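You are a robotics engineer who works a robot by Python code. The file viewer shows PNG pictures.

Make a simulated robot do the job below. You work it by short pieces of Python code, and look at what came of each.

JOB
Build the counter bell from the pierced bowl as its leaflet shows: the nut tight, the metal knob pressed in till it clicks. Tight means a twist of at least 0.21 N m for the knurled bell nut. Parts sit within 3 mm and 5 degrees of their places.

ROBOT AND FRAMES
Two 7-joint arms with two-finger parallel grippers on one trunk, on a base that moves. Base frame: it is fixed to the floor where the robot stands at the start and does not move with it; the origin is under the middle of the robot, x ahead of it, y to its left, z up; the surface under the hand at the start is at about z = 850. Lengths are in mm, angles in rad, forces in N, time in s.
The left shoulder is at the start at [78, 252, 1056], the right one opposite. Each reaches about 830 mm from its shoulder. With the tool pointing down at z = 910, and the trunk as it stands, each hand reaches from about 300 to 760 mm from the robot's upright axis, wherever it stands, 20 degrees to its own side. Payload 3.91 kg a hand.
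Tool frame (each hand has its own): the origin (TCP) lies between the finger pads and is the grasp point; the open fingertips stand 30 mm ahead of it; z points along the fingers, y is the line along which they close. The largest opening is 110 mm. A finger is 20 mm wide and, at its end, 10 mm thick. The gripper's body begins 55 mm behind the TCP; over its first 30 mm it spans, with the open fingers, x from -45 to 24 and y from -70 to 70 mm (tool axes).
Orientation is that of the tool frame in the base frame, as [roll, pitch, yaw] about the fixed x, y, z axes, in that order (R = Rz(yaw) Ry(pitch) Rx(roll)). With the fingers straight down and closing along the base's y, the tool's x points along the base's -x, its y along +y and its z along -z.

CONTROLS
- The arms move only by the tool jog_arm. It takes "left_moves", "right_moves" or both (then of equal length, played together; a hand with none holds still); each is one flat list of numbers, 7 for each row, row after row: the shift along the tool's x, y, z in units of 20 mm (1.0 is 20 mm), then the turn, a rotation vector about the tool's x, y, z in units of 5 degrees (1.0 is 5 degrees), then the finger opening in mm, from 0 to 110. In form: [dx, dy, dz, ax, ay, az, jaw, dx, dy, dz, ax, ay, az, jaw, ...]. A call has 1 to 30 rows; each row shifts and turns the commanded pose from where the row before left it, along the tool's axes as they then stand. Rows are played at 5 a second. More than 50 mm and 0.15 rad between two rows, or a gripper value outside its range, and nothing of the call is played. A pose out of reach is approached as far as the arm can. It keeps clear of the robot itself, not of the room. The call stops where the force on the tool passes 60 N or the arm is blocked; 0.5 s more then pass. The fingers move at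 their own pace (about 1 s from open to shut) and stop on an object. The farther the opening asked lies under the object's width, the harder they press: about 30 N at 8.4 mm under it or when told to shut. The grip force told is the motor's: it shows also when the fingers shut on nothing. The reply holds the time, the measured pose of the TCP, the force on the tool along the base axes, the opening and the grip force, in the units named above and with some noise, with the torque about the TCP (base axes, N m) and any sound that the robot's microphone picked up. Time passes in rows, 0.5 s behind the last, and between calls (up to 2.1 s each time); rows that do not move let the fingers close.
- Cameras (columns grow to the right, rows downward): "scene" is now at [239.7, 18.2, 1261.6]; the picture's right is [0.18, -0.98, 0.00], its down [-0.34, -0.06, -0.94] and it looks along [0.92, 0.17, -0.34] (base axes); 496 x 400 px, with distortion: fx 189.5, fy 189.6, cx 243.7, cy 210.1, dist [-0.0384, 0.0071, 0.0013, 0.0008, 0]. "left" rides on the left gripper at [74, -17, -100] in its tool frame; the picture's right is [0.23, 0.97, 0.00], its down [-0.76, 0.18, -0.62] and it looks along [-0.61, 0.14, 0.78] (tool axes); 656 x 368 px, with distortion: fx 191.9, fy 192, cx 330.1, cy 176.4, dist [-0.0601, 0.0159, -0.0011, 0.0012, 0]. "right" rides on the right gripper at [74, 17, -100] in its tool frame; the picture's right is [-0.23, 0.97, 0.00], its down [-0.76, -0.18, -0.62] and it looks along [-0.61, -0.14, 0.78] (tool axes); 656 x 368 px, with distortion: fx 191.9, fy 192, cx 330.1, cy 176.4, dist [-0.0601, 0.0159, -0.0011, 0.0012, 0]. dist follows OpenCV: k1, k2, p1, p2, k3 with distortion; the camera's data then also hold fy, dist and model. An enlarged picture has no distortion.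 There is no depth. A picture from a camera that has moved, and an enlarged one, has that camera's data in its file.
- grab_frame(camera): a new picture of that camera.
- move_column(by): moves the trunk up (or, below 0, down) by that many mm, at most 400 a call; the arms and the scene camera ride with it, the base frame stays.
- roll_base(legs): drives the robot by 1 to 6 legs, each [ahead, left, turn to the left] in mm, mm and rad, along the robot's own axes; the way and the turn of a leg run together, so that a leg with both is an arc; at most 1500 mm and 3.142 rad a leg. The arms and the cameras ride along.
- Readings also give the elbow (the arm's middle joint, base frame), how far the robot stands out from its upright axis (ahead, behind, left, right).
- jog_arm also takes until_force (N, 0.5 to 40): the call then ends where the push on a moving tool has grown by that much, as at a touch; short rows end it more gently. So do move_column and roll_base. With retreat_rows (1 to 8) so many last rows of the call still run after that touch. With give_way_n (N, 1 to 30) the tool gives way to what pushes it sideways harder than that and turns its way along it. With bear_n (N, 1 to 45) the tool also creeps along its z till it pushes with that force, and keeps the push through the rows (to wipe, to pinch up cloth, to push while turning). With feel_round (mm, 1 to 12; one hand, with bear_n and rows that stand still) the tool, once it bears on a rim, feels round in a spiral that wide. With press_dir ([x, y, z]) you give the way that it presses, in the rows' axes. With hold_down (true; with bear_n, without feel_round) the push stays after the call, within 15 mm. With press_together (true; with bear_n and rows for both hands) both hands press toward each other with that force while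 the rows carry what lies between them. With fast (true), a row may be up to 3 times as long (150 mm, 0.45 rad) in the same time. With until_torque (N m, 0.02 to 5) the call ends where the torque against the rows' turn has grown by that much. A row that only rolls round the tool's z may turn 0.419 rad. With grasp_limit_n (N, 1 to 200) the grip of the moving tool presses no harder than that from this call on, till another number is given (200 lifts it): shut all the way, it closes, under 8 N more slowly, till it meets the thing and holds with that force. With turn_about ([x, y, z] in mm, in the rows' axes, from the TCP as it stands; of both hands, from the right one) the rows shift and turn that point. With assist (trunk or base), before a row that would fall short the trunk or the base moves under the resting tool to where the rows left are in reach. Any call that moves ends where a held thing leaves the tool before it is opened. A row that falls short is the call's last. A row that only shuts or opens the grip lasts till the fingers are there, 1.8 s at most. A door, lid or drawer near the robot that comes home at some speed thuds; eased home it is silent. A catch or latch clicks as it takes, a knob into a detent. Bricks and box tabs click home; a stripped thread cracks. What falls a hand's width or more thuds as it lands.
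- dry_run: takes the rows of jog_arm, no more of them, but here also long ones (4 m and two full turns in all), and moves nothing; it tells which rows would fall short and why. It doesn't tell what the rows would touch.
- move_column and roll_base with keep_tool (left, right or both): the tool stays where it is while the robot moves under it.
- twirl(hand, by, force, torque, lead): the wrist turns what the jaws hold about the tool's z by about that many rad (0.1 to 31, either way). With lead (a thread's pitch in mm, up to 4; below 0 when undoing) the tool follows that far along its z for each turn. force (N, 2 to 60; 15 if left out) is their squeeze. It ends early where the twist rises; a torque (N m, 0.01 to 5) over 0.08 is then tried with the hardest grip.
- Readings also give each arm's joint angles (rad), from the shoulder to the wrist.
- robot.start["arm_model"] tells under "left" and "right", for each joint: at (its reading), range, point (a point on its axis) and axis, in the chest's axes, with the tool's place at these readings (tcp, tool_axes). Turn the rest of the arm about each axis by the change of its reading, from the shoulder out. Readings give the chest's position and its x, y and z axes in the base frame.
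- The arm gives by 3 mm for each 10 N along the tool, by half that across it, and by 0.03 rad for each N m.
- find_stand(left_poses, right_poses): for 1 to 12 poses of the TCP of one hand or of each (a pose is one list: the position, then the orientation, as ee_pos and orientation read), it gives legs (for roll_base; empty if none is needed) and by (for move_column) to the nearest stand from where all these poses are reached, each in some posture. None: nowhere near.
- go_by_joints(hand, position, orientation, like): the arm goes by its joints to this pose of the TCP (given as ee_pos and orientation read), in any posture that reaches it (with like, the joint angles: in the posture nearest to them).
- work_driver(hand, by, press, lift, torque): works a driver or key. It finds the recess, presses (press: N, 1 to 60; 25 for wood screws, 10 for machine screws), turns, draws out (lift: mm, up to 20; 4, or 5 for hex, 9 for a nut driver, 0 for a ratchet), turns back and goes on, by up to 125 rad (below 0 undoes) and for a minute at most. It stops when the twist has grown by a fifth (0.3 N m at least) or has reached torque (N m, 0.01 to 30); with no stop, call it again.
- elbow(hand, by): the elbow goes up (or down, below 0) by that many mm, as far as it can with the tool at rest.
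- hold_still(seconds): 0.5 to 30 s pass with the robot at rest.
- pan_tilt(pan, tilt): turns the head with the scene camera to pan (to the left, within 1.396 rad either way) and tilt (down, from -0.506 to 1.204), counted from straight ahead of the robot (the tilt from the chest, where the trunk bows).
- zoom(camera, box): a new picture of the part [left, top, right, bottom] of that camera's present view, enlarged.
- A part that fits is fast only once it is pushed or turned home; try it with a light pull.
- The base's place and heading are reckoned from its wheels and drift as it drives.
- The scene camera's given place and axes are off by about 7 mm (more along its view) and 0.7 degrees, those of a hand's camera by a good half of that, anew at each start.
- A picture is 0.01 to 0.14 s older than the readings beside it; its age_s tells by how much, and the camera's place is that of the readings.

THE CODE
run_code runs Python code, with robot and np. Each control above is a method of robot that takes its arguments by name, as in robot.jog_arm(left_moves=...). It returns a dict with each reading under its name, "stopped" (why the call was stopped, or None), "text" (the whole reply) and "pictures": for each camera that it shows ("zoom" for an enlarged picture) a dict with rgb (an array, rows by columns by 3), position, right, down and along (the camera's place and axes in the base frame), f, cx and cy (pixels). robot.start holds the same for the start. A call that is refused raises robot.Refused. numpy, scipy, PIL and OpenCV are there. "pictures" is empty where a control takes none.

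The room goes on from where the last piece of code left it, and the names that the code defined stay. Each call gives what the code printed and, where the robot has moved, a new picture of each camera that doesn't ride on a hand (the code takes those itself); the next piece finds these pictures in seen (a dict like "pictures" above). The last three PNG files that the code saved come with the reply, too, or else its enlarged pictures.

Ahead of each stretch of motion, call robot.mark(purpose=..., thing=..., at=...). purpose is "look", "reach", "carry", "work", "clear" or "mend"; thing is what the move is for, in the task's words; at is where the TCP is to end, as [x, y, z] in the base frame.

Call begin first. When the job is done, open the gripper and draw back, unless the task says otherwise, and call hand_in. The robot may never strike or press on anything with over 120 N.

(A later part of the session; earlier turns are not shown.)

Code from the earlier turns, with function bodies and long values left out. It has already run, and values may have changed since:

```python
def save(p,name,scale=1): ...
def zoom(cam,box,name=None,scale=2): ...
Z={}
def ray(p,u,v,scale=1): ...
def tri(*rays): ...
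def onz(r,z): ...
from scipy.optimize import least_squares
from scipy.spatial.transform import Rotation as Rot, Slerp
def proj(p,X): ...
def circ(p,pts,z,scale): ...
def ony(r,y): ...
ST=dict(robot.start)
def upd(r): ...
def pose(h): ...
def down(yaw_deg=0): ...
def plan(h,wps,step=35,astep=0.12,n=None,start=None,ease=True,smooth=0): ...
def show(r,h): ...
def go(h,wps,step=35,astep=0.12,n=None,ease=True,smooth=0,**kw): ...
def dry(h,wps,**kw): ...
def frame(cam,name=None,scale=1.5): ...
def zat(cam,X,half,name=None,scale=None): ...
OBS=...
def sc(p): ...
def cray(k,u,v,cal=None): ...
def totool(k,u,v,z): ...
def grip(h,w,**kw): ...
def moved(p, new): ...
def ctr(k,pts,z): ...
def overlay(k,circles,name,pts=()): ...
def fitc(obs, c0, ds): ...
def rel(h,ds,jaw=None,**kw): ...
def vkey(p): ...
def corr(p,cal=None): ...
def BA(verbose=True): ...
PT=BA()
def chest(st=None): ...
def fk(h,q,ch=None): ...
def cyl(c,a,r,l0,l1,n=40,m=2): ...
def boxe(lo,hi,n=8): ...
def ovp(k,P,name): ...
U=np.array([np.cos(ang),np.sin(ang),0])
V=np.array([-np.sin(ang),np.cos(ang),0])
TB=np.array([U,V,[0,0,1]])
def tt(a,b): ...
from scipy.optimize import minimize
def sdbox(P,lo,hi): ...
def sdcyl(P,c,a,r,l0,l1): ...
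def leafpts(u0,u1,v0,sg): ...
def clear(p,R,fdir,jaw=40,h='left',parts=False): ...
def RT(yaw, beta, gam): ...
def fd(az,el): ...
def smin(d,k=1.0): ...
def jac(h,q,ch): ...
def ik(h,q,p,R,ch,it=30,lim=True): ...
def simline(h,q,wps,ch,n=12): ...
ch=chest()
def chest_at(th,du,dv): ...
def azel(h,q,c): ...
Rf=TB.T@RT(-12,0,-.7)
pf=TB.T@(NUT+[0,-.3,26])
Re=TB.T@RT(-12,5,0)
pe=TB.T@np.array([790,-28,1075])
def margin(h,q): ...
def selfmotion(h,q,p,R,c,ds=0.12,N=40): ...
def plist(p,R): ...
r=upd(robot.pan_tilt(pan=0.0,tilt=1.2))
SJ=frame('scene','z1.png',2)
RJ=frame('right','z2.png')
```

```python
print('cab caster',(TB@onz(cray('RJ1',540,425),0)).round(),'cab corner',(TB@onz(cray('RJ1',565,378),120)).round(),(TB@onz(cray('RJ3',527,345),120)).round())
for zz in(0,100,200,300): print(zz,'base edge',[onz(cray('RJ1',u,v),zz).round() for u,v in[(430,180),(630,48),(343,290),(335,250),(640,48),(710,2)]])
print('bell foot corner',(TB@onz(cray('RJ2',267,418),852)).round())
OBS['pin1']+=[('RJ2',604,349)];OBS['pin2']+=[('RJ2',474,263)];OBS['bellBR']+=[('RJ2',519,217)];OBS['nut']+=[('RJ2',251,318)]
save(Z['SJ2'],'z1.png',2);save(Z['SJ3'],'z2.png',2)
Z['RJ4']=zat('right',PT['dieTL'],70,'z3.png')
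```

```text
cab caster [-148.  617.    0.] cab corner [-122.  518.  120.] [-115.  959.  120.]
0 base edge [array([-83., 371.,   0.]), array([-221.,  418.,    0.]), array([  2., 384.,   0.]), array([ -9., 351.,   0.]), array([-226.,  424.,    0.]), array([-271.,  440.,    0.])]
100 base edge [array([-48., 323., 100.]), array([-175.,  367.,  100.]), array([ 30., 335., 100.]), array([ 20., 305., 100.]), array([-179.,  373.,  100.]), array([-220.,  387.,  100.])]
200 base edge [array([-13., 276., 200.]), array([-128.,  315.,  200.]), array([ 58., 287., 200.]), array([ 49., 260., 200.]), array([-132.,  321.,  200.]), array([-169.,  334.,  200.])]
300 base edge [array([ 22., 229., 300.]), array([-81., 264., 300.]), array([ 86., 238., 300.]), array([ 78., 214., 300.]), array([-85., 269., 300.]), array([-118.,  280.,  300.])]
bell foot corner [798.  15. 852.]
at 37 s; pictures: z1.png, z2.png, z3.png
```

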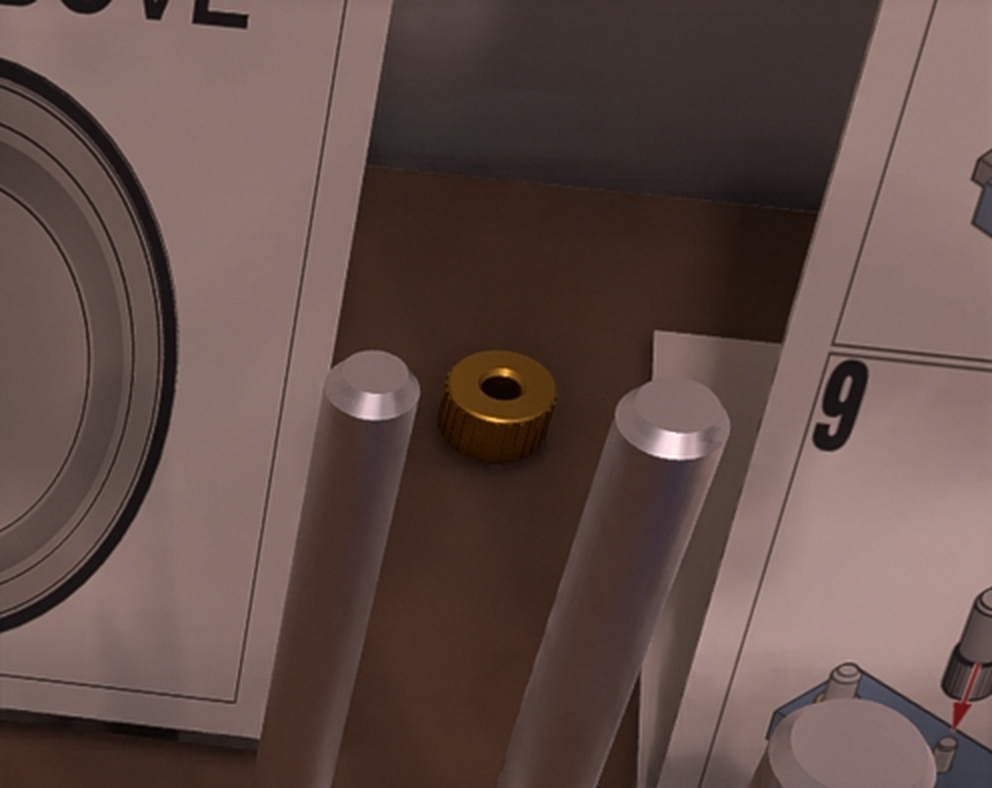

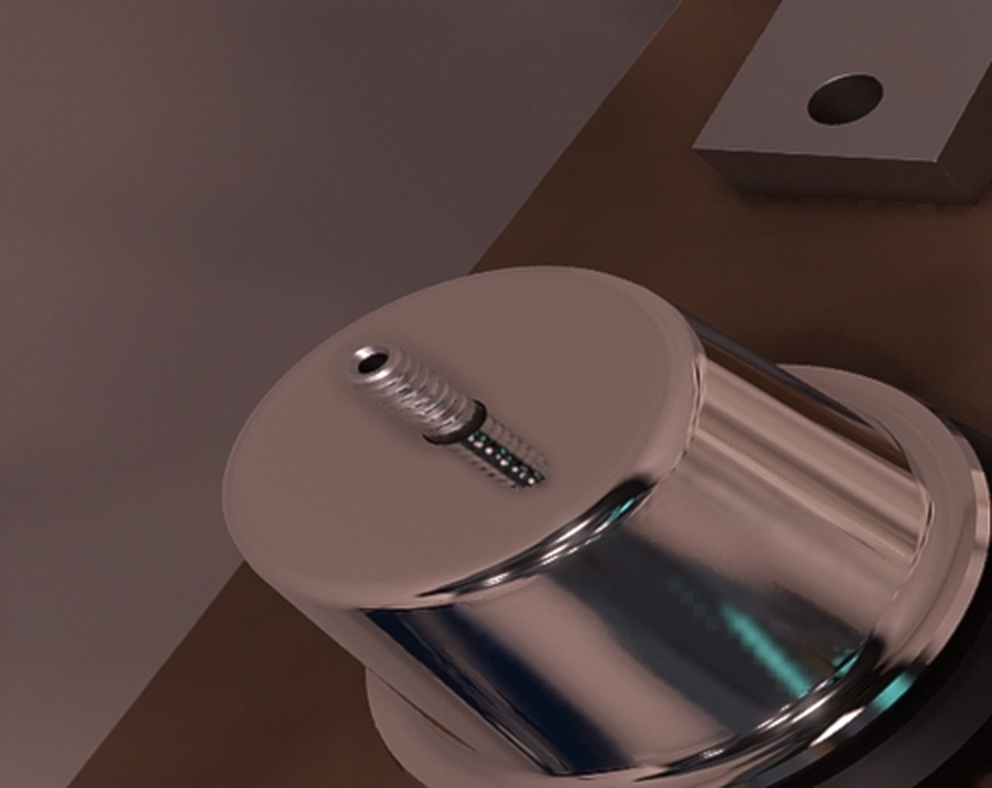

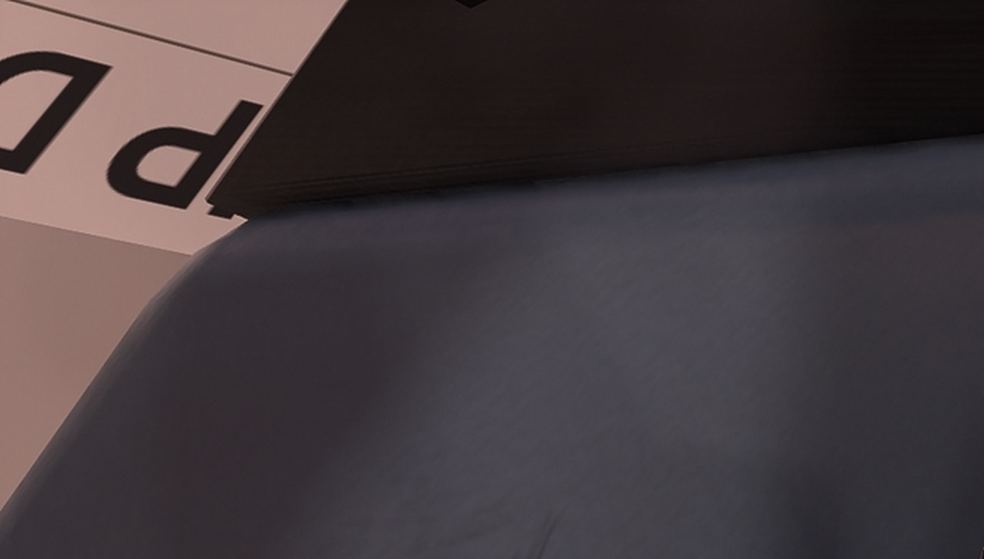

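```python
OBS['nut']+=[('SJ2',501,384)];OBS['pin1']+=[('SJ2',375,371)];OBS['pin2']+=[('SJ2',677,403)];OBS['diefoot']+=[('SJ2',654,332)]
OBS['post2']=[('SJ3',372,362),('SJ1',465,288),('LJ1',476,343)]
PT=BA(False)
for n in('nut','bellTR','bellBR','dieTL','diefoot','pin1','pin2','post','post2','knob'): print(n,(TB@PT[n]).round(1),[round(float(np.linalg.norm(np.cross(PT[n]-cray(*o)[0],cray(*o)[1]))),1) for o in OBS[n]])
def bestat(z,az,el,x0,jaw=20):
    def f(x): return -smin(np.minimum(clear(np.array([x[0],x[1],z]),RT(x[2],x[3],0),fd(az,el),jaw),30),0.7)+0.002*(x[3]**2+(x[2]+12)**2)
    s=minimize(f,x0,method='Nelder-Mead',options=dict(initial_simplex=np.array(x0)+np.vstack([np.zeros(4),np.diag([6,4,8,4])]),maxfev=500));return s.x
x=[785,-28,-12,0]
for z,el in[(1080,5),(1060,8),(1040,10),(1020,13),(1000,16),(980,19),(960,22),(940,26),(920,30),(900,35)]:
    x=bestat(z,10,el,x);print(z,x.round(1),clear(np.array([x[0],x[1],z]),RT(x[2],x[3],0),fd(10,el),20,parts=True))
```

```text
left [ 1.37 -5.52 -2.33] [-0.14  0.36 -0.41]
right [ 2.09 -2.32  3.77] [-0.24  0.14  0.14]
scene [-2.05  0.72  5.16] [-0.13  0.17 -0.22]
finger [ 9.67  0.88 29.7 ] [0.1 0.2 0.3 0.1 0.6 0.4 0.1 0.1 0.1 0.4 0.5 0.4 0.2 0.1 0.2 0.2 0.1 0.3
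 0.4 0.2 0.4]
nut [729.5 -30.7 860.8] [0.5, 0.3, 0.5, 0.4]
bellTR [ 753.    17.3 1114.1] [0.1, 0.1]
bellBR [603.1  17.4 855.2] [0.5, 0.1, 0.8, 0.4]
dieTL [ 731.7  -71.6 1113.5] [0.3, 0.2]
diefoot [771.8 -71.8 852.1] [0.3, 0.1, 0.3, 0.4]
pin1 [539.4  13.2 976.4] [0.3, 0.7, 0.5, 0.2, 0.4, 0.3]
pin2 [539.7 -36.8 976.4] [0.6, 0.5, 0.5, 0.3, 0.1, 0.0]
post [400.7 474.9 926.1] [0.1, 0.1, 0.2, 0.1, 0.1]
post2 [400.7 473.8 926.8] [0.2, 0.2, 0.1]
knob [520.5 278.2 881.3] [0.4, 1.0, 0.8]
1080 [ 7.728e+02 -3.410e+01 -1.250e+01 -4.000e-01] {'fingers': 24.6, 'body': 22.2, 'bulge': 61.8, 'flange': 74.2, 'cam': 76.5, 'bracket': 87.1, 'disc': 124.7, 'fork': 131.8, 'forearm': 114.3, 'wall': 23.4}
1060 [782.9 -40.9 -11.7   0. ] {'fingers': 30.3, 'body': 13.9, 'bulge': 67.5, 'flange': 56.9, 'cam': 53.0, 'bracket': 63.9, 'disc': 108.6, 'fork': 113.4, 'forearm': 96.8, 'wall': 14.0}
1040 [783.1 -40.9 -11.8  -0. ] {'fingers': 33.4, 'body': 13.7, 'bulge': 67.6, 'flange': 39.5, 'cam': 38.4, 'bracket': 46.6, 'disc': 90.0, 'fork': 95.4, 'forearm': 83.8, 'wall': 13.8}
1020 [783.1 -40.9 -11.8  -0. ] {'fingers': 43.0, 'body': 13.7, 'bulge': 67.6, 'flange': 24.4, 'cam': 25.0, 'bracket': 31.2, 'disc': 71.8, 'fork': 78.3, 'forearm': 73.9, 'wall': 13.8}
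1000 [782.3 -41.  -11.8  -0. ] {'fingers': 51.5, 'body': 14.3, 'bulge': 68.5, 'flange': 19.2, 'cam': 18.1, 'bracket': 21.2, 'disc': 53.9, 'fork': 61.4, 'forearm': 66.0, 'wall': 14.5}
980 [774.5 -35.5 -11.9  -1.9] {'fingers': 52.7, 'body': 19.3, 'bulge': 70.9, 'flange': 19.6, 'cam': 21.2, 'bracket': 25.4, 'disc': 35.4, 'fork': 47.6, 'forearm': 62.1, 'wall': 19.1}
960 [772.4 -35.2 -14.2  -2.2] {'fingers': 60.7, 'body': 26.2, 'bulge': 79.0, 'flange': 19.9, 'cam': 23.8, 'bracket': 28.0, 'disc': 21.6, 'fork': 33.2, 'forearm': 57.1, 'wall': 20.4}
940 [775.8 -35.1 -13.4  -2.1] {'fingers': 72.4, 'body': 39.4, 'bulge': 90.1, 'flange': 26.6, 'cam': 22.8, 'bracket': 27.2, 'disc': 16.0, 'fork': 22.4, 'forearm': 48.9, 'wall': 17.3}
920 [777.6 -35.2 -12.8  -2. ] {'fingers': 83.1, 'body': 51.3, 'bulge': 100.3, 'flange': 34.2, 'cam': 21.8, 'bracket': 27.8, 'disc': 15.0, 'fork': 15.3, 'forearm': 41.2, 'wall': 15.7}
900 [777.7 -34.8 -12.5  -2. ] {'fingers': 92.5, 'body': 61.5, 'bulge': 109.5, 'flange': 41.5, 'cam': 21.6, 'bracket': 32.0, 'disc': 16.2, 'fork': 12.1, 'forearm': 31.5, 'wall': 15.5}
at 37 s; pictures: none, as the robot has not moved
```

```python
PATH=np.array([[620,-27,1090],[740,-29,1088],[775,-36,1080],[783,-40,1062],[782,-40,1003],[774,-35,980],[764,-32,955],[749,-29,925],[737,-29,902],[729.5,-30,882.]])
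RP=RT(-12,0,0)
def dens(P,step=10):
    out=[P[0]]
    for a,b in zip(P,P[1:]):
        n=int(np.ceil(np.linalg.norm(b-a)/step));out+=[a+(b-a)*t for t in np.arange(1,n+1)/n]
    return np.array(out)
def evalpath(q,c,P,verbose=False):
    cl=[];mg=[];az=[];er=[]
    for p in P:
        q,e=ik('left',q,TB.T@p,TB.T@RP,c);a=azel('left',q,c)
        cc=clear(p,RP,fd(*a),20 if p[2]>990 else 48,parts=True);k=min(cc,key=cc.get);cl.append(cc[k]);mg.append(margin('left',q));az.append(a[0]);er.append(e)
        if verbose: print(p.round(),a,k,cc[k],q.round(2),(TB@fk('left',q,c)[2][3]).round())
    return q,min(cl),min(mg),(az[0],az[-1]),max(er)
ch=chest();DP=dens(PATH,15);pf=TB.T@PATH[-1];Rf=TB.T@RP
SOL={}
for du in(0,40):
 for th in(-35,-42,-50):
  for dv in(-160,-200,-240):
    c=chest_at(th,du,dv)
    q2,e2=ik('left',[0.08,2.39,-0.42,1.53,2.67,-0.86,0.05],pf,Rf,c,it=60,lim=False)
    L=[q for q in selfmotion('left',q2,pf,Rf,c,ds=.08,N=12) if margin('left',q)>0.06]
    best=None
    for q in L:
        q0,cl,mg,az,er=evalpath(q,c,DP[::-1])
        if mg>0.05 and er<1e-3 and (best is None or cl>best[1]): best=(q0,cl,mg,az,q)
    SOL[(th,du,dv)]=best
    print(th,du,dv,None if best is None else (best[1],round(best[2],2),best[3],best[4].round(2),best[0].round(2)))
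```

```text
-35 0 -160 None
-35 0 -200 None
-35 0 -240 None
-42 0 -160 (2.9, np.float64(0.06), (np.float64(34.0), np.float64(43.0)), array([-0.19,  2.33,  0.19,  1.41,  2.3 , -1.06,  0.38]), array([ 0.44,  2.36,  0.13,  1.67,  2.35, -1.47,  0.54]))
-42 0 -200 (6.7, np.float64(0.05), (np.float64(24.0), np.float64(31.0)), array([-0.12,  2.38, -0.03,  1.41,  2.48, -0.98,  0.21]), array([ 0.53,  2.5 , -0.14,  1.68,  2.5 , -1.36,  0.33]))
-42 0 -240 (8.0, np.float64(0.06), (np.float64(19.0), np.float64(24.0)), array([-0.07,  2.35, -0.13,  1.4 ,  2.5 , -0.98,  0.12]), array([ 0.59,  2.51, -0.26,  1.67,  2.51, -1.36,  0.22]))
-50 0 -160 (4.1, np.float64(0.09), (np.float64(31.0), np.float64(36.0)), array([ 0.07,  2.27, -0.18,  1.52,  2.37, -0.97,  0.33]), array([ 0.7 ,  2.47, -0.27,  1.76,  2.45, -1.38,  0.42]))
-50 0 -200 (6.2, np.float64(0.06), (np.float64(25.0), np.float64(29.0)), array([ 0.15,  2.25, -0.3 ,  1.52,  2.39, -0.97,  0.23]), array([ 0.76,  2.51, -0.4 ,  1.76,  2.47, -1.37,  0.3 ]))
-50 0 -240 (7.5, np.float64(0.07), (np.float64(21.0), np.float64(24.0)), array([ 0.24,  2.2 , -0.4 ,  1.5 ,  2.37, -0.99,  0.16]), array([ 0.83,  2.5 , -0.51,  1.73,  2.44, -1.39,  0.22]))
-35 40 -160 None
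-35 40 -200 (2.1, np.float64(0.06), (np.float64(37.0), np.float64(46.0)), array([-0.21,  2.33,  0.32,  1.51,  2.2 , -1.07,  0.44]), array([ 0.4 ,  2.3 ,  0.31,  1.75,  2.29, -1.51,  0.59]))
-35 40 -240 (4.7, np.float64(0.06), (np.float64(29.0), np.float64(36.0)), array([-0.13,  2.35,  0.13,  1.51,  2.31, -1.01,  0.3 ]), array([ 0.53,  2.38,  0.06,  1.75,  2.38, -1.44,  0.42]))
-42 40 -160 (2.1, np.float64(0.07), (np.float64(37.0), np.float64(43.0)), array([-0.05,  2.37,  0.03,  1.61,  2.34, -0.95,  0.43]), array([ 0.58,  2.46,  0.  ,  1.83,  2.45, -1.38,  0.54]))
-42 40 -200 (4.1, np.float64(0.08), (np.float64(31.0), np.float64(36.0)), array([ 0.02,  2.34, -0.08,  1.62,  2.36, -0.93,  0.34]), array([ 0.66,  2.48, -0.15,  1.83,  2.46, -1.37,  0.42]))
-42 40 -240 (5.8, np.float64(0.06), (np.float64(26.0), np.float64(29.0)), array([ 0.09,  2.32, -0.19,  1.61,  2.38, -0.93,  0.24]), array([ 0.73,  2.51, -0.29,  1.82,  2.47, -1.36,  0.3 ]))
-50 40 -160 (1.5, np.float64(0.09), (np.float64(38.0), np.float64(41.0)), array([ 0.23,  2.24, -0.25,  1.71,  2.25, -0.94,  0.46]), array([ 0.83,  2.48, -0.28,  1.91,  2.43, -1.39,  0.51]))
-50 40 -200 (2.9, np.float64(0.08), (np.float64(34.0), np.float64(36.0)), array([ 0.34,  2.2 , -0.37,  1.71,  2.22, -0.96,  0.39]), array([ 0.92,  2.48, -0.4 ,  1.9 ,  2.41, -1.41,  0.42]))
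-50 40 -240 (4.7, np.float64(0.08), (np.float64(30.0), np.float64(30.0)), array([ 0.47,  2.16, -0.5 ,  1.69,  2.2 , -0.99,  0.31]), array([ 1.  ,  2.49, -0.51,  1.88,  2.38, -1.44,  0.32]))
at 37 s; pictures: none, as the robot has not moved
```

```python
DP=dens(PATH[1:],15)
for du in(-20,0):
 for th in(-44,-48,-52,-58):
  for dv in(-180,-210,-240):
    c=chest_at(th,du,dv)
    q2,e2=ik('left',[0.08,2.39,-0.42,1.53,2.67,-0.86,0.05],pf,Rf,c,it=60,lim=False)
    L=[q for q in selfmotion('left',q2,pf,Rf,c,ds=.06,N=12) if margin('left',q)>0.05]
    best=None
    for q in L:
        q0,cl,mg,az,er=evalpath(q,c,DP[::-1])
        if mg>0.04 and er<1e-3 and (best is None or cl>best[1]): best=(q0,cl,mg,az,q)
    SOL[(th,du,dv)]=best
    print(th,du,dv,None if best is None else (best[1],float(round(best[2],2)),[float(a) for a in best[3]],best[4].round(2),best[0].round(2)))
```

```text
-44 -20 -180 (6.9, 0.05, [23.0, 17.0], array([-0.16,  2.38, -0.02,  1.33,  2.51, -1.01,  0.2 ]), array([ 0.01,  2.49,  0.04,  0.98,  2.58, -1.53,  0.09]))
-44 -20 -210 (8.8, 0.04, [15.0, 11.0], array([-0.14,  2.42, -0.17,  1.33,  2.65, -0.97,  0.06]), array([ 0.04,  2.52, -0.13,  0.97,  2.69, -1.5 , -0.02]))
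-44 -20 -240 (9.5, 0.05, [10.0, 6.0], array([-0.11,  2.41, -0.26,  1.32,  2.72, -0.96, -0.04]), array([ 0.06,  2.52, -0.23,  0.96,  2.75, -1.49, -0.1 ]))
-48 -20 -180 (8.3, 0.05, [18.0, 13.0], array([-0.07,  2.4 , -0.25,  1.39,  2.65, -0.94,  0.1 ]), array([ 0.12,  2.52, -0.21,  1.05,  2.7 , -1.47,  0.02]))
-48 -20 -210 (9.2, 0.05, [12.0, 8.0], array([-0.04,  2.4 , -0.34,  1.39,  2.72, -0.92, -0.  ]), array([ 0.14,  2.52, -0.32,  1.04,  2.76, -1.46, -0.07]))
-48 -20 -240 (9.6, 0.07, [9.0, 5.0], array([-0.01,  2.36, -0.39,  1.37,  2.71, -0.93, -0.05]), array([ 0.17,  2.48, -0.36,  1.02,  2.74, -1.47, -0.12]))
-52 -20 -180 (8.9, 0.04, [14.0, 10.0], array([ 0.02,  2.4 , -0.42,  1.44,  2.73, -0.89,  0.03]), array([ 0.21,  2.52, -0.4 ,  1.11,  2.77, -1.43, -0.03]))
-52 -20 -210 (9.4, 0.07, [11.0, 7.0], array([ 0.07,  2.35, -0.48,  1.43,  2.71, -0.9 , -0.02]), array([ 0.25,  2.49, -0.45,  1.1 ,  2.75, -1.44, -0.08]))
-52 -20 -240 (10.0, 0.05, [6.0, 3.0], array([ 0.1 ,  2.33, -0.55,  1.41,  2.73, -0.91, -0.1 ]), array([ 0.26,  2.48, -0.52,  1.07,  2.77, -1.44, -0.15]))
-58 -20 -180 (9.5, 0.04, [10.0, 7.0], array([ 0.17,  2.35, -0.64,  1.5 ,  2.75, -0.86, -0.03]), array([ 0.35,  2.51, -0.62,  1.18,  2.79, -1.4 , -0.08]))
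-58 -20 -210 (9.9, 0.05, [7.0, 4.0], array([ 0.23,  2.32, -0.71,  1.48,  2.73, -0.87, -0.08]), array([ 0.38,  2.49, -0.68,  1.16,  2.78, -1.41, -0.14]))
-58 -20 -240 (10.2, 0.07, [4.0, 1.0], array([ 0.28,  2.28, -0.78,  1.45,  2.72, -0.89, -0.13]), array([ 0.41,  2.46, -0.73,  1.12,  2.77, -1.42, -0.19]))
-44 0 -180 (6.2, 0.05, [25.0, 19.0], array([-0.09,  2.39, -0.07,  1.44,  2.5 , -0.96,  0.23]), array([ 0.11,  2.5 , -0.01,  1.12,  2.58, -1.48,  0.13]))
-44 0 -210 (8.3, 0.05, [18.0, 14.0], array([-0.06,  2.41, -0.2 ,  1.44,  2.6 , -0.93,  0.11]), array([ 0.14,  2.52, -0.15,  1.11,  2.66, -1.45,  0.03]))
-44 0 -240 (9.1, 0.04, [13.0, 9.0], array([-0.04,  2.41, -0.29,  1.43,  2.66, -0.91,  0.01]), array([ 0.16,  2.52, -0.25,  1.1 ,  2.71, -1.44, -0.06]))
-48 0 -180 (7.5, 0.05, [21.0, 16.0], array([ 0.  ,  2.4 , -0.28,  1.5 ,  2.6 , -0.9 ,  0.15]), array([ 0.21,  2.52, -0.23,  1.18,  2.67, -1.43,  0.07]))
-48 0 -210 (8.7, 0.06, [16.0, 12.0], array([ 0.04,  2.38, -0.35,  1.49,  2.63, -0.89,  0.07]), array([ 0.24,  2.51, -0.31,  1.17,  2.69, -1.42, -0.  ]))
-48 0 -240 (9.5, 0.05, [10.0, 6.0], array([ 0.06,  2.38, -0.44,  1.48,  2.69, -0.88, -0.03]), array([ 0.25,  2.52, -0.41,  1.16,  2.74, -1.42, -0.1 ]))
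-52 0 -180 (8.3, 0.05, [18.0, 14.0], array([ 0.1 ,  2.38, -0.43,  1.54,  2.63, -0.86,  0.11]), array([ 0.31,  2.52, -0.39,  1.23,  2.7 , -1.4 ,  0.03]))
-52 0 -210 (8.9, 0.06, [14.0, 10.0], array([ 0.14,  2.36, -0.51,  1.53,  2.65, -0.86,  0.03]), array([ 0.33,  2.51, -0.47,  1.22,  2.72, -1.4 , -0.04]))
-52 0 -240 (9.8, 0.05, [8.0, 4.0], array([ 0.16,  2.36, -0.6 ,  1.51,  2.72, -0.86, -0.08]), array([ 0.34,  2.52, -0.57,  1.2 ,  2.77, -1.39, -0.14]))
-58 0 -180 (8.8, 0.04, [15.0, 10.0], array([ 0.26,  2.35, -0.67,  1.6 ,  2.65, -0.83,  0.05]), array([ 0.44,  2.52, -0.62,  1.29,  2.73, -1.37, -0.03]))
-58 0 -210 (9.5, 0.05, [10.0, 6.0], array([ 0.3 ,  2.34, -0.75,  1.58,  2.68, -0.83, -0.03]), array([ 0.46,  2.52, -0.7 ,  1.27,  2.75, -1.37, -0.1 ]))
-58 0 -240 (10.1, 0.06, [5.0, 2.0], array([ 0.34,  2.32, -0.83,  1.55,  2.71, -0.84, -0.12]), array([ 0.48,  2.51, -0.78,  1.24,  2.77, -1.38, -0.18]))
at 37 s; pictures: none, as the robot has not moved
```

```python
robot.mark(purpose='look',thing='room for the base, on the way to the bell nut',at=[462,400,1080])
r=upd(robot.pan_tilt(pan=-1.39,tilt=0.75));print(r['head pan, tilt'],r['stopped'],r['text'][-60:])
SK=frame('scene','z1.png',2);SK['cam']='scene';print({k:v for k,v in SK.items() if k!='rgb'})
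```

```text
[-1.388, 0.752] None 0.0], [0.5393, 0.0, 0.8421]]
head pan, tilt: [-1.388, 0.752]
{'position': array([ 156.7,  -87.3, 1223.1]), 'right': array([-0.9833, -0.182 ,  0.    ]), 'down': array([-0.1244,  0.6717, -0.7303]), 'along': array([ 0.1329, -0.7181, -0.6831]), 'f': 189.5, 'cx': 243.7, 'cy': 210.1, 'fy': 189.6, 'dist': array([-0.0384,  0.0071,  0.0013,  0.0008,  0.    ]), 'model': 'radial', 'age_s': 0.033, 'cam': 'scene'}
at 39 s; pictures: scene, z1.png
```

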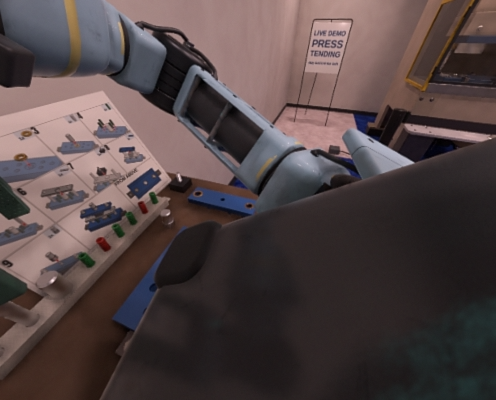

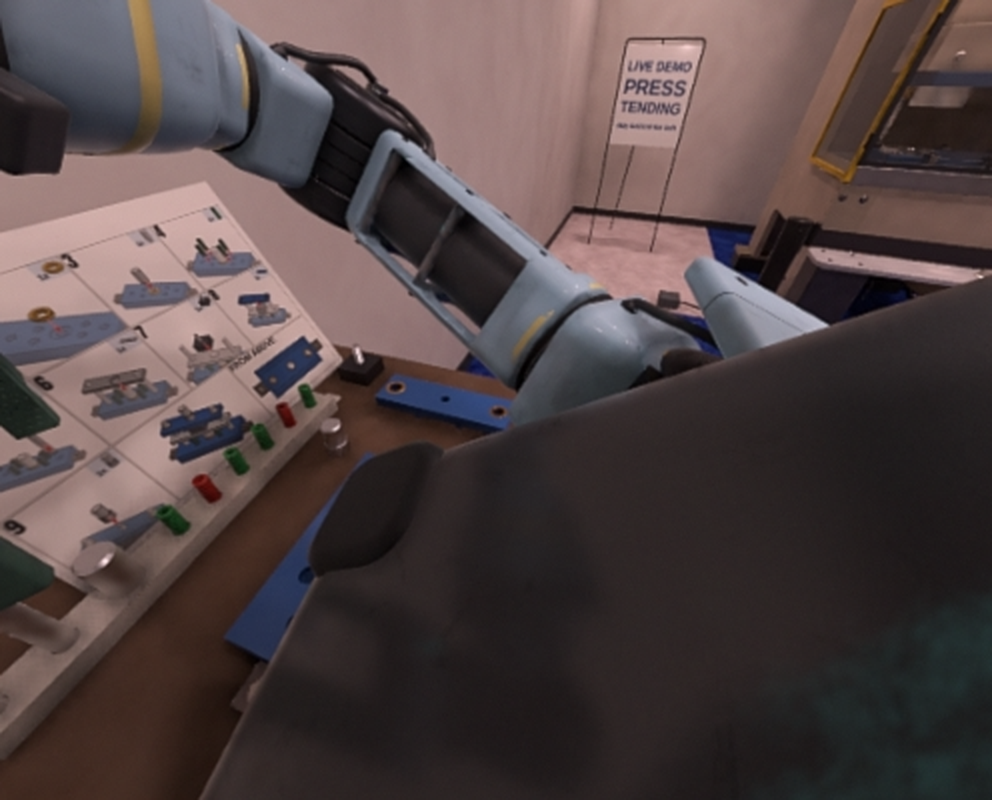

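```python
print('press foot',onz(ray(corr(SK),745,280,2),0).round(),'pedal',onz(ray(corr(SK),668,305,2),0).round())
th=np.radians(-53);Dd=(U*-25+V*-215)[:2]
def arcleg(Dd,th,head):
    c,s=np.cos(-th/2-head),np.sin(-th/2-head)
    v=np.array([[c,-s],[s,c]])@Dd*(th/2)/np.sin(th/2);return [float(v[0]),float(v[1]),float(th)]
leg=arcleg(Dd,th,ST['robot x, y, heading'][2]);print(leg)
robot.mark(purpose='reach',thing='knurled bell nut',at=[float(x) for x in pf])
r=upd(robot.roll_base(legs=[leg]));print(r['text'])
r=upd(robot.pan_tilt(pan=1.2,tilt=0.35));print(r['head pan, tilt'],r['text'][-40:])
SL=frame('scene','z1.png',2);SL['cam']='scene'
LL=frame('left','z2.png');LL['cam']='left';RL=frame('right','z3.png');RL['cam']='right'
```

```text
press foot [-1354. -3401.     0.] pedal [ -649. -2791.     0.]
[43.922191270979305, -220.02147461214597, -0.9250245035569946]
time_s: 41.8
left_ee_pos: [544.0, -323.2, 1079.9]
left_orientation: [-3.139, 0.003, 2.243]
left_wrist_force: [-0.1, 0.1, 0.7]
left_torque: [0.0, -0.02, -0.02]
left_grip_width: 43.7
left_grasp_force: 0.0
left_joint angles: [-0.19, 2.021, 1.178, 1.719, 1.96, -1.862, 0.593]
left_elbow: [494.4, -37.3, 1172.0]
right_ee_pos: [72.6, -616.8, 1100.2]
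right_orientation: [-3.14, 0.001, 3.112]
right_wrist_force: [0.1, -0.5, 0.0]
right_torque: [0.01, 0.03, 0.03]
right_grip_width: 110.2
right_grasp_force: 0.1
right_joint angles: [2.525, 0.646, -1.272, 1.95, -1.061, 1.92, -2.571]
right_elbow: [-184.5, -740.8, 1170.3]
trunk travel left (down, up): [-318.0, 196.0]
robot x, y, heading: [-56.5, -210.4, -0.907]
stands out: [512.0, 313.0, 612.0, 500.0]
chest position: [-17.8, -258.0, 1066.6]
chest axes: [[0.5208, -0.6618, -0.5393], [0.786, 0.6183, 0.0003], [0.3332, -0.424, 0.8421]]
head pan, tilt: [-1.388, 0.752]
[1.201, 0.349]  0.8421]]
head pan, tilt: [1.201, 0.349]
at 45 s; pictures: scene, z1.png, z2.png, z3.png
```

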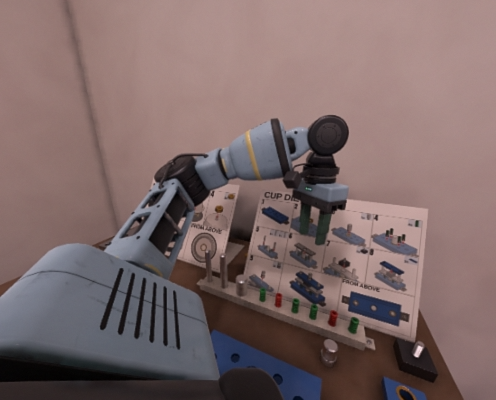

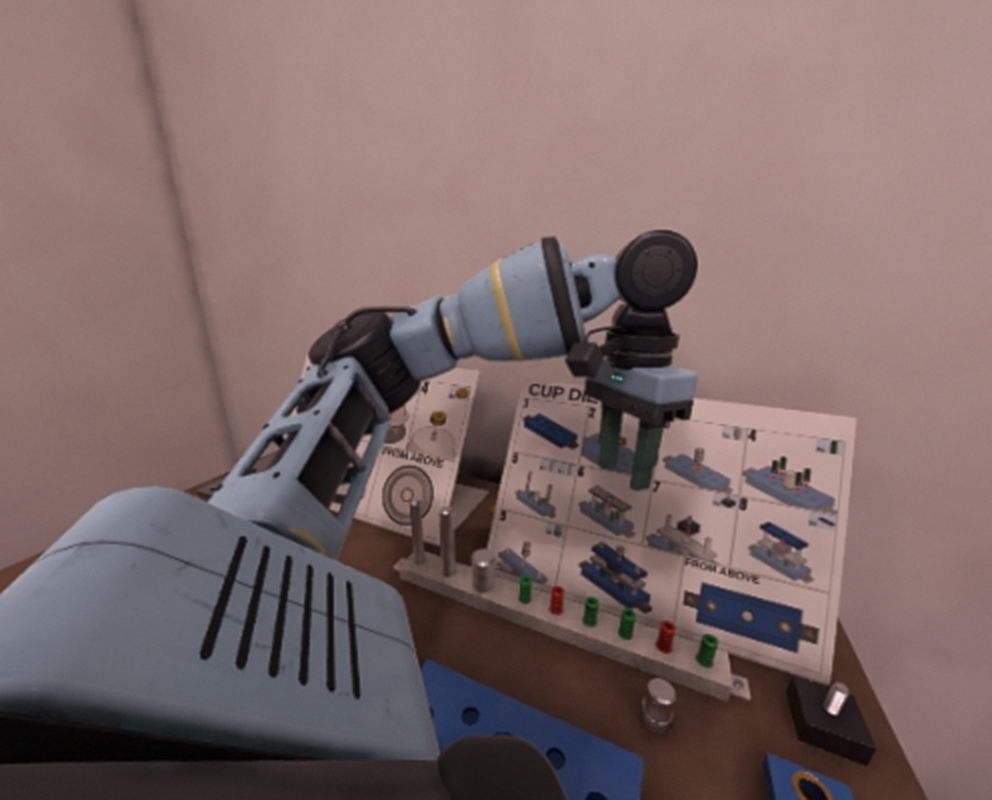

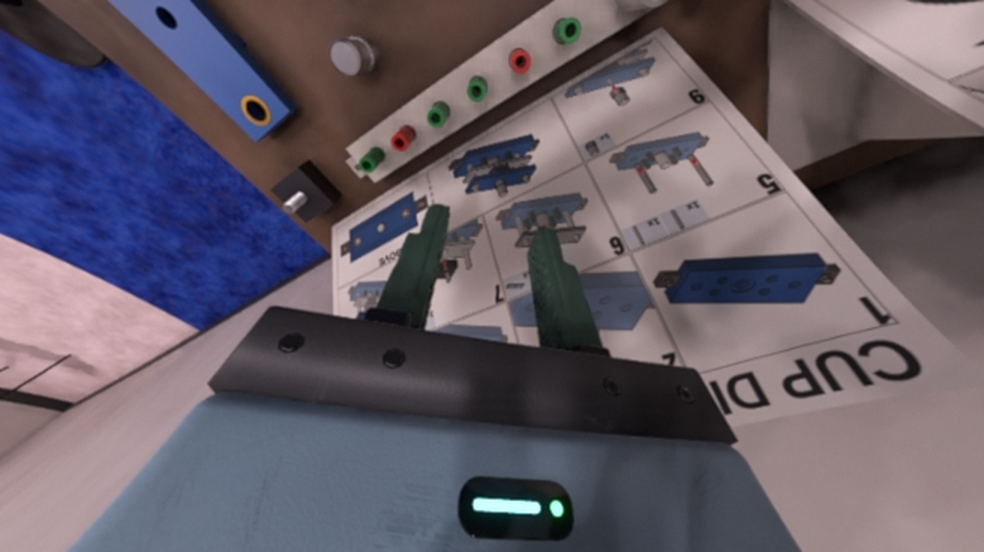

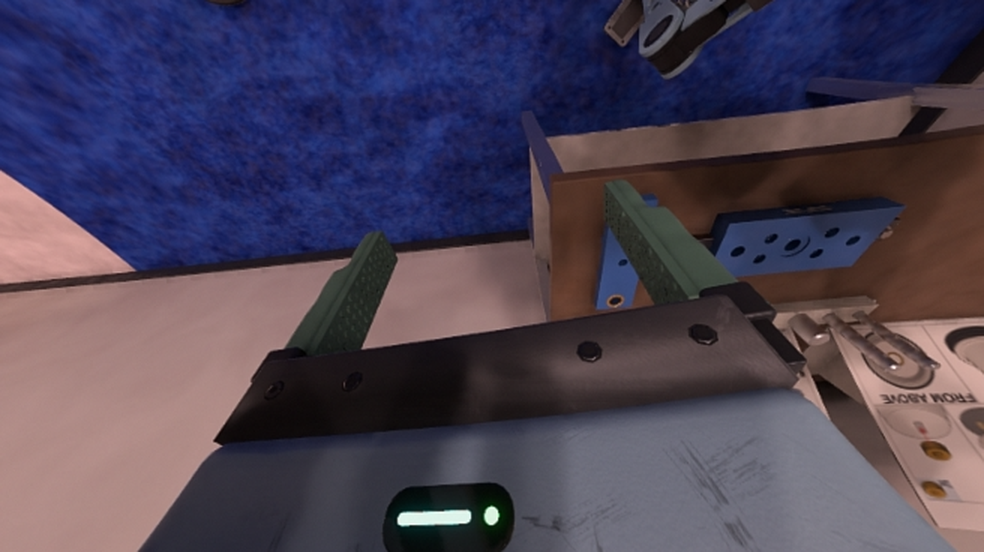

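```python
Z['SL1']=zat('scene',(PT['bellTR']+PT['dieTL'])/2,42,'z1.png')
Z['SL2']=zat('scene',TB.T@np.array([600,-20,920]),42,'z2.png')
Z['LL1']=zoom('left',[400,0,656,150],'z3.png',1.5);Z['LL1']['cam']='left'
for k,ns in(('SL1',('bellTR','dieTL')),('SL2',('pin1','pin2','bellBR'))):
    for n in ns: print(k,n,((proj(corr(Z[k]),PT[n])[0]+.5)*2-.5).round())
print('wheel',(TB@onz(ray(corr(RL),668,78,1.5),100)).round(),'leg foot',(TB@onz(ray(corr(RL),527,113,1.5),0)).round())
```

```text
SL1 bellTR [376. 365.]
SL1 dieTL [634. 415.]
SL2 pin1 [240. 283.]
SL2 pin2 [424. 335.]
SL2 bellBR [385. 543.]
wheel [248. -32. 100.] leg foot [ 329. -492.    0.]
at 45 s; pictures: z1.png, z2.png, z3.png
```

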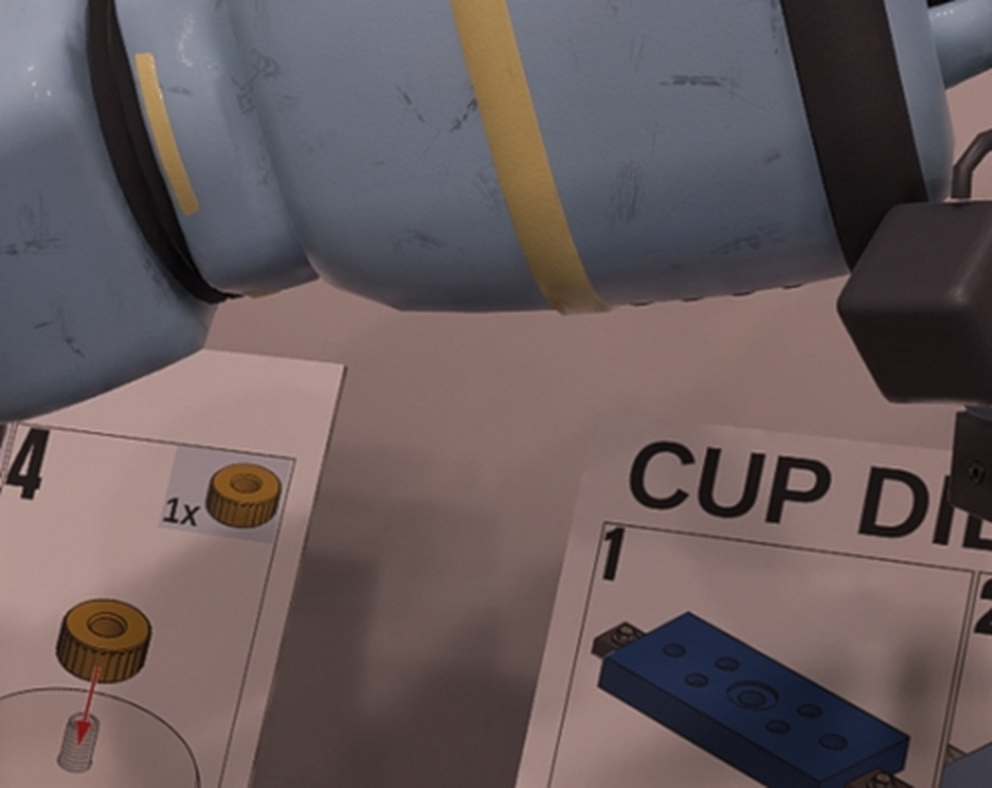

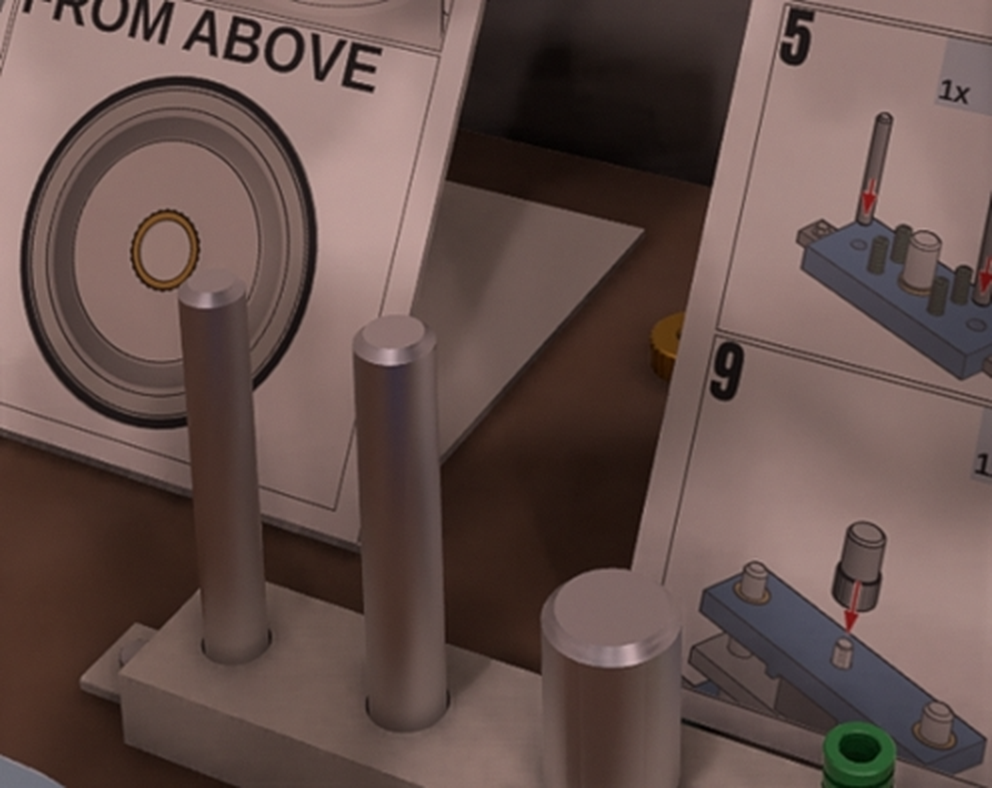

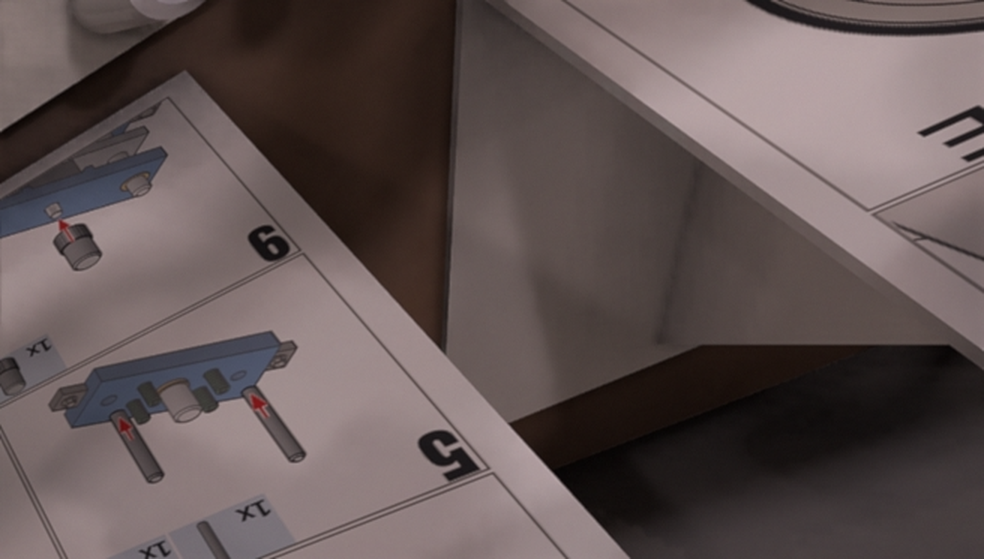

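```python
LM={n:TB@PT[n] for n in PT};LM['bellfoot']=np.array([798,16.5,852.]);LM['dieBL']=np.array([581.3,-71.8,854.5])
REG=[('SL1',343,365,'bellTR'),('SL1',597,413,'dieTL'),('SL2',213,279,'pin1'),('SL2',395,331,'pin2'),('SL2',357,540,'bellBR'),('SL2',644,229,'bellfoot'),('LL1',186,71,'dieBL'),
     ('LL1',628,558,('dieBL','dieTL')),('LL1',984,340,('bellBR','bellTR')),('LL1',510,0,('bellBR','bellTR'))]
C0=np.array([700,-30,0.])
def mk(x):
    R=TB.T@Rot.from_euler('z',x[3],degrees=True).as_matrix();return R,TB.T@(C0+x[:3])-R@C0
def register(REG):
    def f(x):
        R,t=mk(x);res=[]
        for k,u,v,n in REG:
            o,d=cray(k,u,v)
            if isinstance(n,str): res.append(np.cross(R@LM[n]+t-o,d))
            else:
                a,b=R@LM[n[0]]+t,R@LM[n[1]]+t;m=np.cross(b-a,d);res.append(np.array([(a-o)@m/np.linalg.norm(m),0,0]))
        return np.r_[np.ravel(res),x[2]*.7,x[3]*.5]
    s=least_squares(f,np.zeros(4));print(s.x.round(2),np.linalg.norm(s.fun[:-2].reshape(-1,3),axis=1).round(1));return mk(s.x)
WR,Wt=register(REG)
def w(p): return WR@np.array(p,float)+Wt
def tb(p): return WR.T@(np.array(p,float)-Wt)
print('bell rib',tb(onz(cray('LL1',665,344),852)).round())
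def azel(h,q,c):
    pts=fk(h,q,c)[2];f=WR.T@(pts[4]-pts[5]);f/=np.linalg.norm(f)
    return np.degrees([np.arctan2(f[1],-f[0]),np.arcsin(f[2])]).round()
def evalpath(q,c,P,verbose=False):
    cl=[];mg=[];az=[];er=[]
    for p in P:
        q,e=ik('left',q,w(p),WR@RP,c);a=azel('left',q,c)
        cc=clear(p,RP,fd(*a),20 if p[2]>990 else 48,parts=True);k=min(cc,key=cc.get);cl.append(cc[k]);mg.append(margin('left',q));az.append(a[0]);er.append(e)
        if verbose: print(p.round(),a,k,cc[k],q.round(2),tb(fk('left',q,c)[2][3]).round(),round(e,4))
    return q,min(cl),min(mg),(az[0],az[-1]),max(er)
c=chest();print('shoulder',tb(fk('left',ST['left_joint angles'],c)[2][1]).round(),'hand',tb(pose('left')[0]).round())
qf,e=ik('left',[0.07,2.35,-0.48,1.43,2.71,-0.9,-0.02],w(PATH[-1]),WR@RP,c)
PATH[0]=[660,-27,1090]
q0,*rest=evalpath(qf,c,dens(PATH,25)[::-1],True)
qs,e=simline('left',ST['left_joint angles'],[(w(PATH[0]),WR@RP)],c);print('by rows',qs.round(2),e,tb(fk('left',qs,c)[2][3]).round())
```

```text
[-2.24 10.11 -0.03  0.86] [1.2 0.5 1.7 1.1 0.9 1.6 2.1 1.1 0.7 0.9]
bell rib [787. 102. 852.]
shoulder [ 208.  -88. 1056.] hand [ 586. -245. 1080.]
[730. -30. 882.] [10. 38.] disc 9.5 [ 0.08  2.34 -0.5   1.42  2.71 -0.91 -0.03] [ 472.    4. 1239.] 0.0
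[737. -29. 902.] [ 9. 34.] disc 11.3 [ 0.09  2.35 -0.49  1.37  2.72 -0.97 -0.04] [ 469.    3. 1242.] 0.0
[743. -29. 914.] [ 9. 32.] flange 11.4 [ 0.09  2.35 -0.48  1.33  2.72 -1.01 -0.05] [ 469.    2. 1243.] 0.0
[749. -29. 925.] [ 8. 30.] flange 11.2 [ 0.09  2.36 -0.47  1.29  2.73 -1.05 -0.06] [ 470.    0. 1243.] 0.0
[756. -30. 940.] [ 8. 27.] flange 12.3 [ 0.08  2.36 -0.45  1.23  2.74 -1.1  -0.07] [ 471.   -3. 1243.] 0.0
[764. -32. 955.] [ 7. 24.] disc 13.1 [ 0.06  2.37 -0.43  1.17  2.75 -1.16 -0.08] [ 472.   -7. 1243.] 0.0
[769. -34. 968.] [ 7. 21.] flange 13.9 [ 0.05  2.37 -0.42  1.13  2.75 -1.2  -0.09] [ 473.  -10. 1243.] 0.0
[774. -35. 980.] [ 6. 19.] body 16.0 [ 0.04  2.38 -0.4   1.08  2.76 -1.24 -0.1 ] [ 475.  -13. 1242.] 0.0
[ 782.  -40. 1003.] [ 6. 14.] body 12.6 [ 0.01  2.39 -0.38  0.98  2.78 -1.32 -0.11] [ 478.  -21. 1241.] 0.0
[ 782.  -40. 1023.] [ 5. 11.] body 12.6 [ 0.02  2.4  -0.37  0.94  2.78 -1.38 -0.12] [ 476.  -23. 1244.] 0.0
[ 783.  -40. 1042.] [5. 8.] body 13.0 [ 0.02  2.41 -0.37  0.89  2.79 -1.43 -0.13] [ 475.  -26. 1247.] 0.0
[ 783.  -40. 1062.] [4. 4.] wall 13.8 [ 0.02  2.42 -0.36  0.83  2.79 -1.49 -0.14] [ 475.  -29. 1248.] 0.0
[ 775.  -36. 1080.] [4. 3.] wall 21.8 [ 0.06  2.43 -0.38  0.84  2.78 -1.52 -0.14] [ 467.  -25. 1257.] 0.0
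[ 758.  -32. 1084.] [5. 5.] fingers 17.8 [ 0.16  2.46 -0.42  0.97  2.76 -1.48 -0.12] [ 449.  -15. 1275.] 0.0
[ 740.  -29. 1088.] [7. 7.] fingers 17.6 [ 0.25  2.48 -0.46  1.08  2.75 -1.45 -0.09] [ 433.   -5. 1289.] 0.0
[ 720.  -28. 1088.] [ 8. 10.] fingers 15.6 [ 0.34  2.51 -0.5   1.2   2.73 -1.4  -0.07] [ 414.    3. 1302.] 0.0
[ 700.  -28. 1089.] [ 9. 12.] fingers 16.1 [ 0.41  2.54 -0.54  1.31  2.72 -1.37 -0.04] [ 396.   11. 1314.] 0.0
[ 680.  -28. 1090.] [12. 13.] fingers 19.4 [ 0.5   2.55 -0.54  1.41  2.67 -1.35  0.01] [ 379.   25. 1320.] 0.0004
[ 660.  -27. 1090.] [16. 13.] fingers 32.4 [ 0.58  2.55 -0.54  1.5   2.62 -1.35  0.06] [ 362.   41. 1323.] 0.0003
by rows [ 0.82  1.83  0.15  1.5   1.81 -1.99  0.53] 0.00026781844303276235 [ 435.  139. 1149.]
at 45 s; pictures: none, as the robot has not moved
```

```python
PRE=np.array([665,-27,1090.])
qp,e=ik('left',[0.56,2.50,-0.49,1.48,2.57,-1.38,0.1],w(PRE),WR@RP,c);print(qp.round(2),e,azel('left',qp,c))
qa=np.array(ST['left_joint angles'])
for t in np.linspace(0,1,9):
    tcp,TR,pts,axs=fk('left',qa+(qp-qa)*t,c);tip=tb(tcp+30*TR[:,2]);print(round(t,2),tip.round(),'gap to die plane',round(581+(tip[2]-854)*.577-tip[0]),(WR.T@TR[:,2]).round(2),tb(pts[3]).round())
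q0,*rest=evalpath(qp,c,dens(np.vstack([PRE,PATH[1:]]),25));print(q0.round(2),rest)
```

```text
[ 0.59  2.5  -0.5   1.48  2.57 -1.37  0.09] 1.404390001233216e-07 [17. 11.]
0.0 [ 587. -246. 1051.] gap to die plane 108 [-0. -0. -1.] [ 497.   33. 1171.]
0.12 [ 587. -247. 1036.] gap to die plane 99 [-0.05  0.05 -1.  ] [ 492.   25. 1191.]
0.25 [ 591. -241. 1025.] gap to die plane 88 [-0.09  0.08 -0.99] [ 483.   20. 1211.]
0.38 [ 600. -226. 1017.] gap to die plane 76 [-0.12  0.11 -0.99] [ 472.   18. 1231.]
0.5 [ 612. -203. 1015.] gap to die plane 62 [-0.14  0.11 -0.98] [ 457.   19. 1251.]
0.62 [ 627. -172. 1018.] gap to die plane 49 [-0.13  0.1  -0.99] [ 439.   23. 1270.]
0.75 [ 643. -132. 1027.] gap to die plane 38 [-0.11  0.07 -0.99] [ 419.   29. 1287.]
0.88 [ 656.  -84. 1041.] gap to die plane 33 [-0.07  0.04 -1.  ] [ 395.   38. 1302.]
1.0 [ 665.  -27. 1060.] gap to die plane 35 [ 0.  0. -1.] [ 368.   49. 1315.]
[ 0.15  2.25 -0.42  1.42  2.52 -0.97  0.09] [8.5, np.float64(0.06199589947396733), (np.float64(17.0), np.float64(17.0)), np.float64(2.9114640933238262e-05)]
at 45 s; pictures: none, as the robot has not moved
```

```python
PRE=np.array([675,-27,1100.])
qp,e=ik('left',[0.53,2.53,-0.53,1.43,2.63,-1.38,0.05],w(PRE),WR@RP,c);print(qp.round(2),e,azel('left',qp,c))
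q0,*rest=evalpath(qp,c,dens(np.vstack([PRE,PATH[1:]]),25));print(q0.round(2),rest)
pl=plist(w(PRE),WR@RP)
r=upd(robot.go_by_joints(hand='left',position=pl[:3],orientation=pl[3:],like=[float(x) for x in qp]));show(r,'left')
c=chest();print(tb(pose('left')[0]).round(1),azel('left',ST['left_joint angles'],c),ST['chest position'])
LM1=frame('left','z1.png');LM1['cam']='left';Z['LM0']=LM1
Z['LM1']=zat('left',w([740,-30,855]),70,'z2.png')
Z['LM2']=zat('left',w([590,-30,855]),80,'z3.png')
```

```text
[ 0.53  2.53 -0.52  1.41  2.63 -1.39  0.04] 1.0785775427248578e-07 [14. 10.]
[ 0.12  2.28 -0.45  1.42  2.59 -0.94  0.04] [8.9, np.float64(0.03280991394779198), (np.float64(14.0), np.float64(14.0)), np.float64(2.7181011798213556e-05)]
t 47.8 stopped: None
left [662.3, -119.6, 1100.0] [3.141, 0.0, 2.79] F [-0.3, 0.9, 0.0] T [0.0, 0.03, -0.01] w 43.7 g 0.2 q [0.66, 2.306, -0.288, 1.408, 2.318, -1.555, 0.239] elbow [394.4, 35.8, 1277.0]
[ 675.1  -27.2 1100. ] [26.  1.] [-17.7, -257.9, 1066.4]
at 48 s; pictures: scene, z1.png, z2.png, z3.png
```

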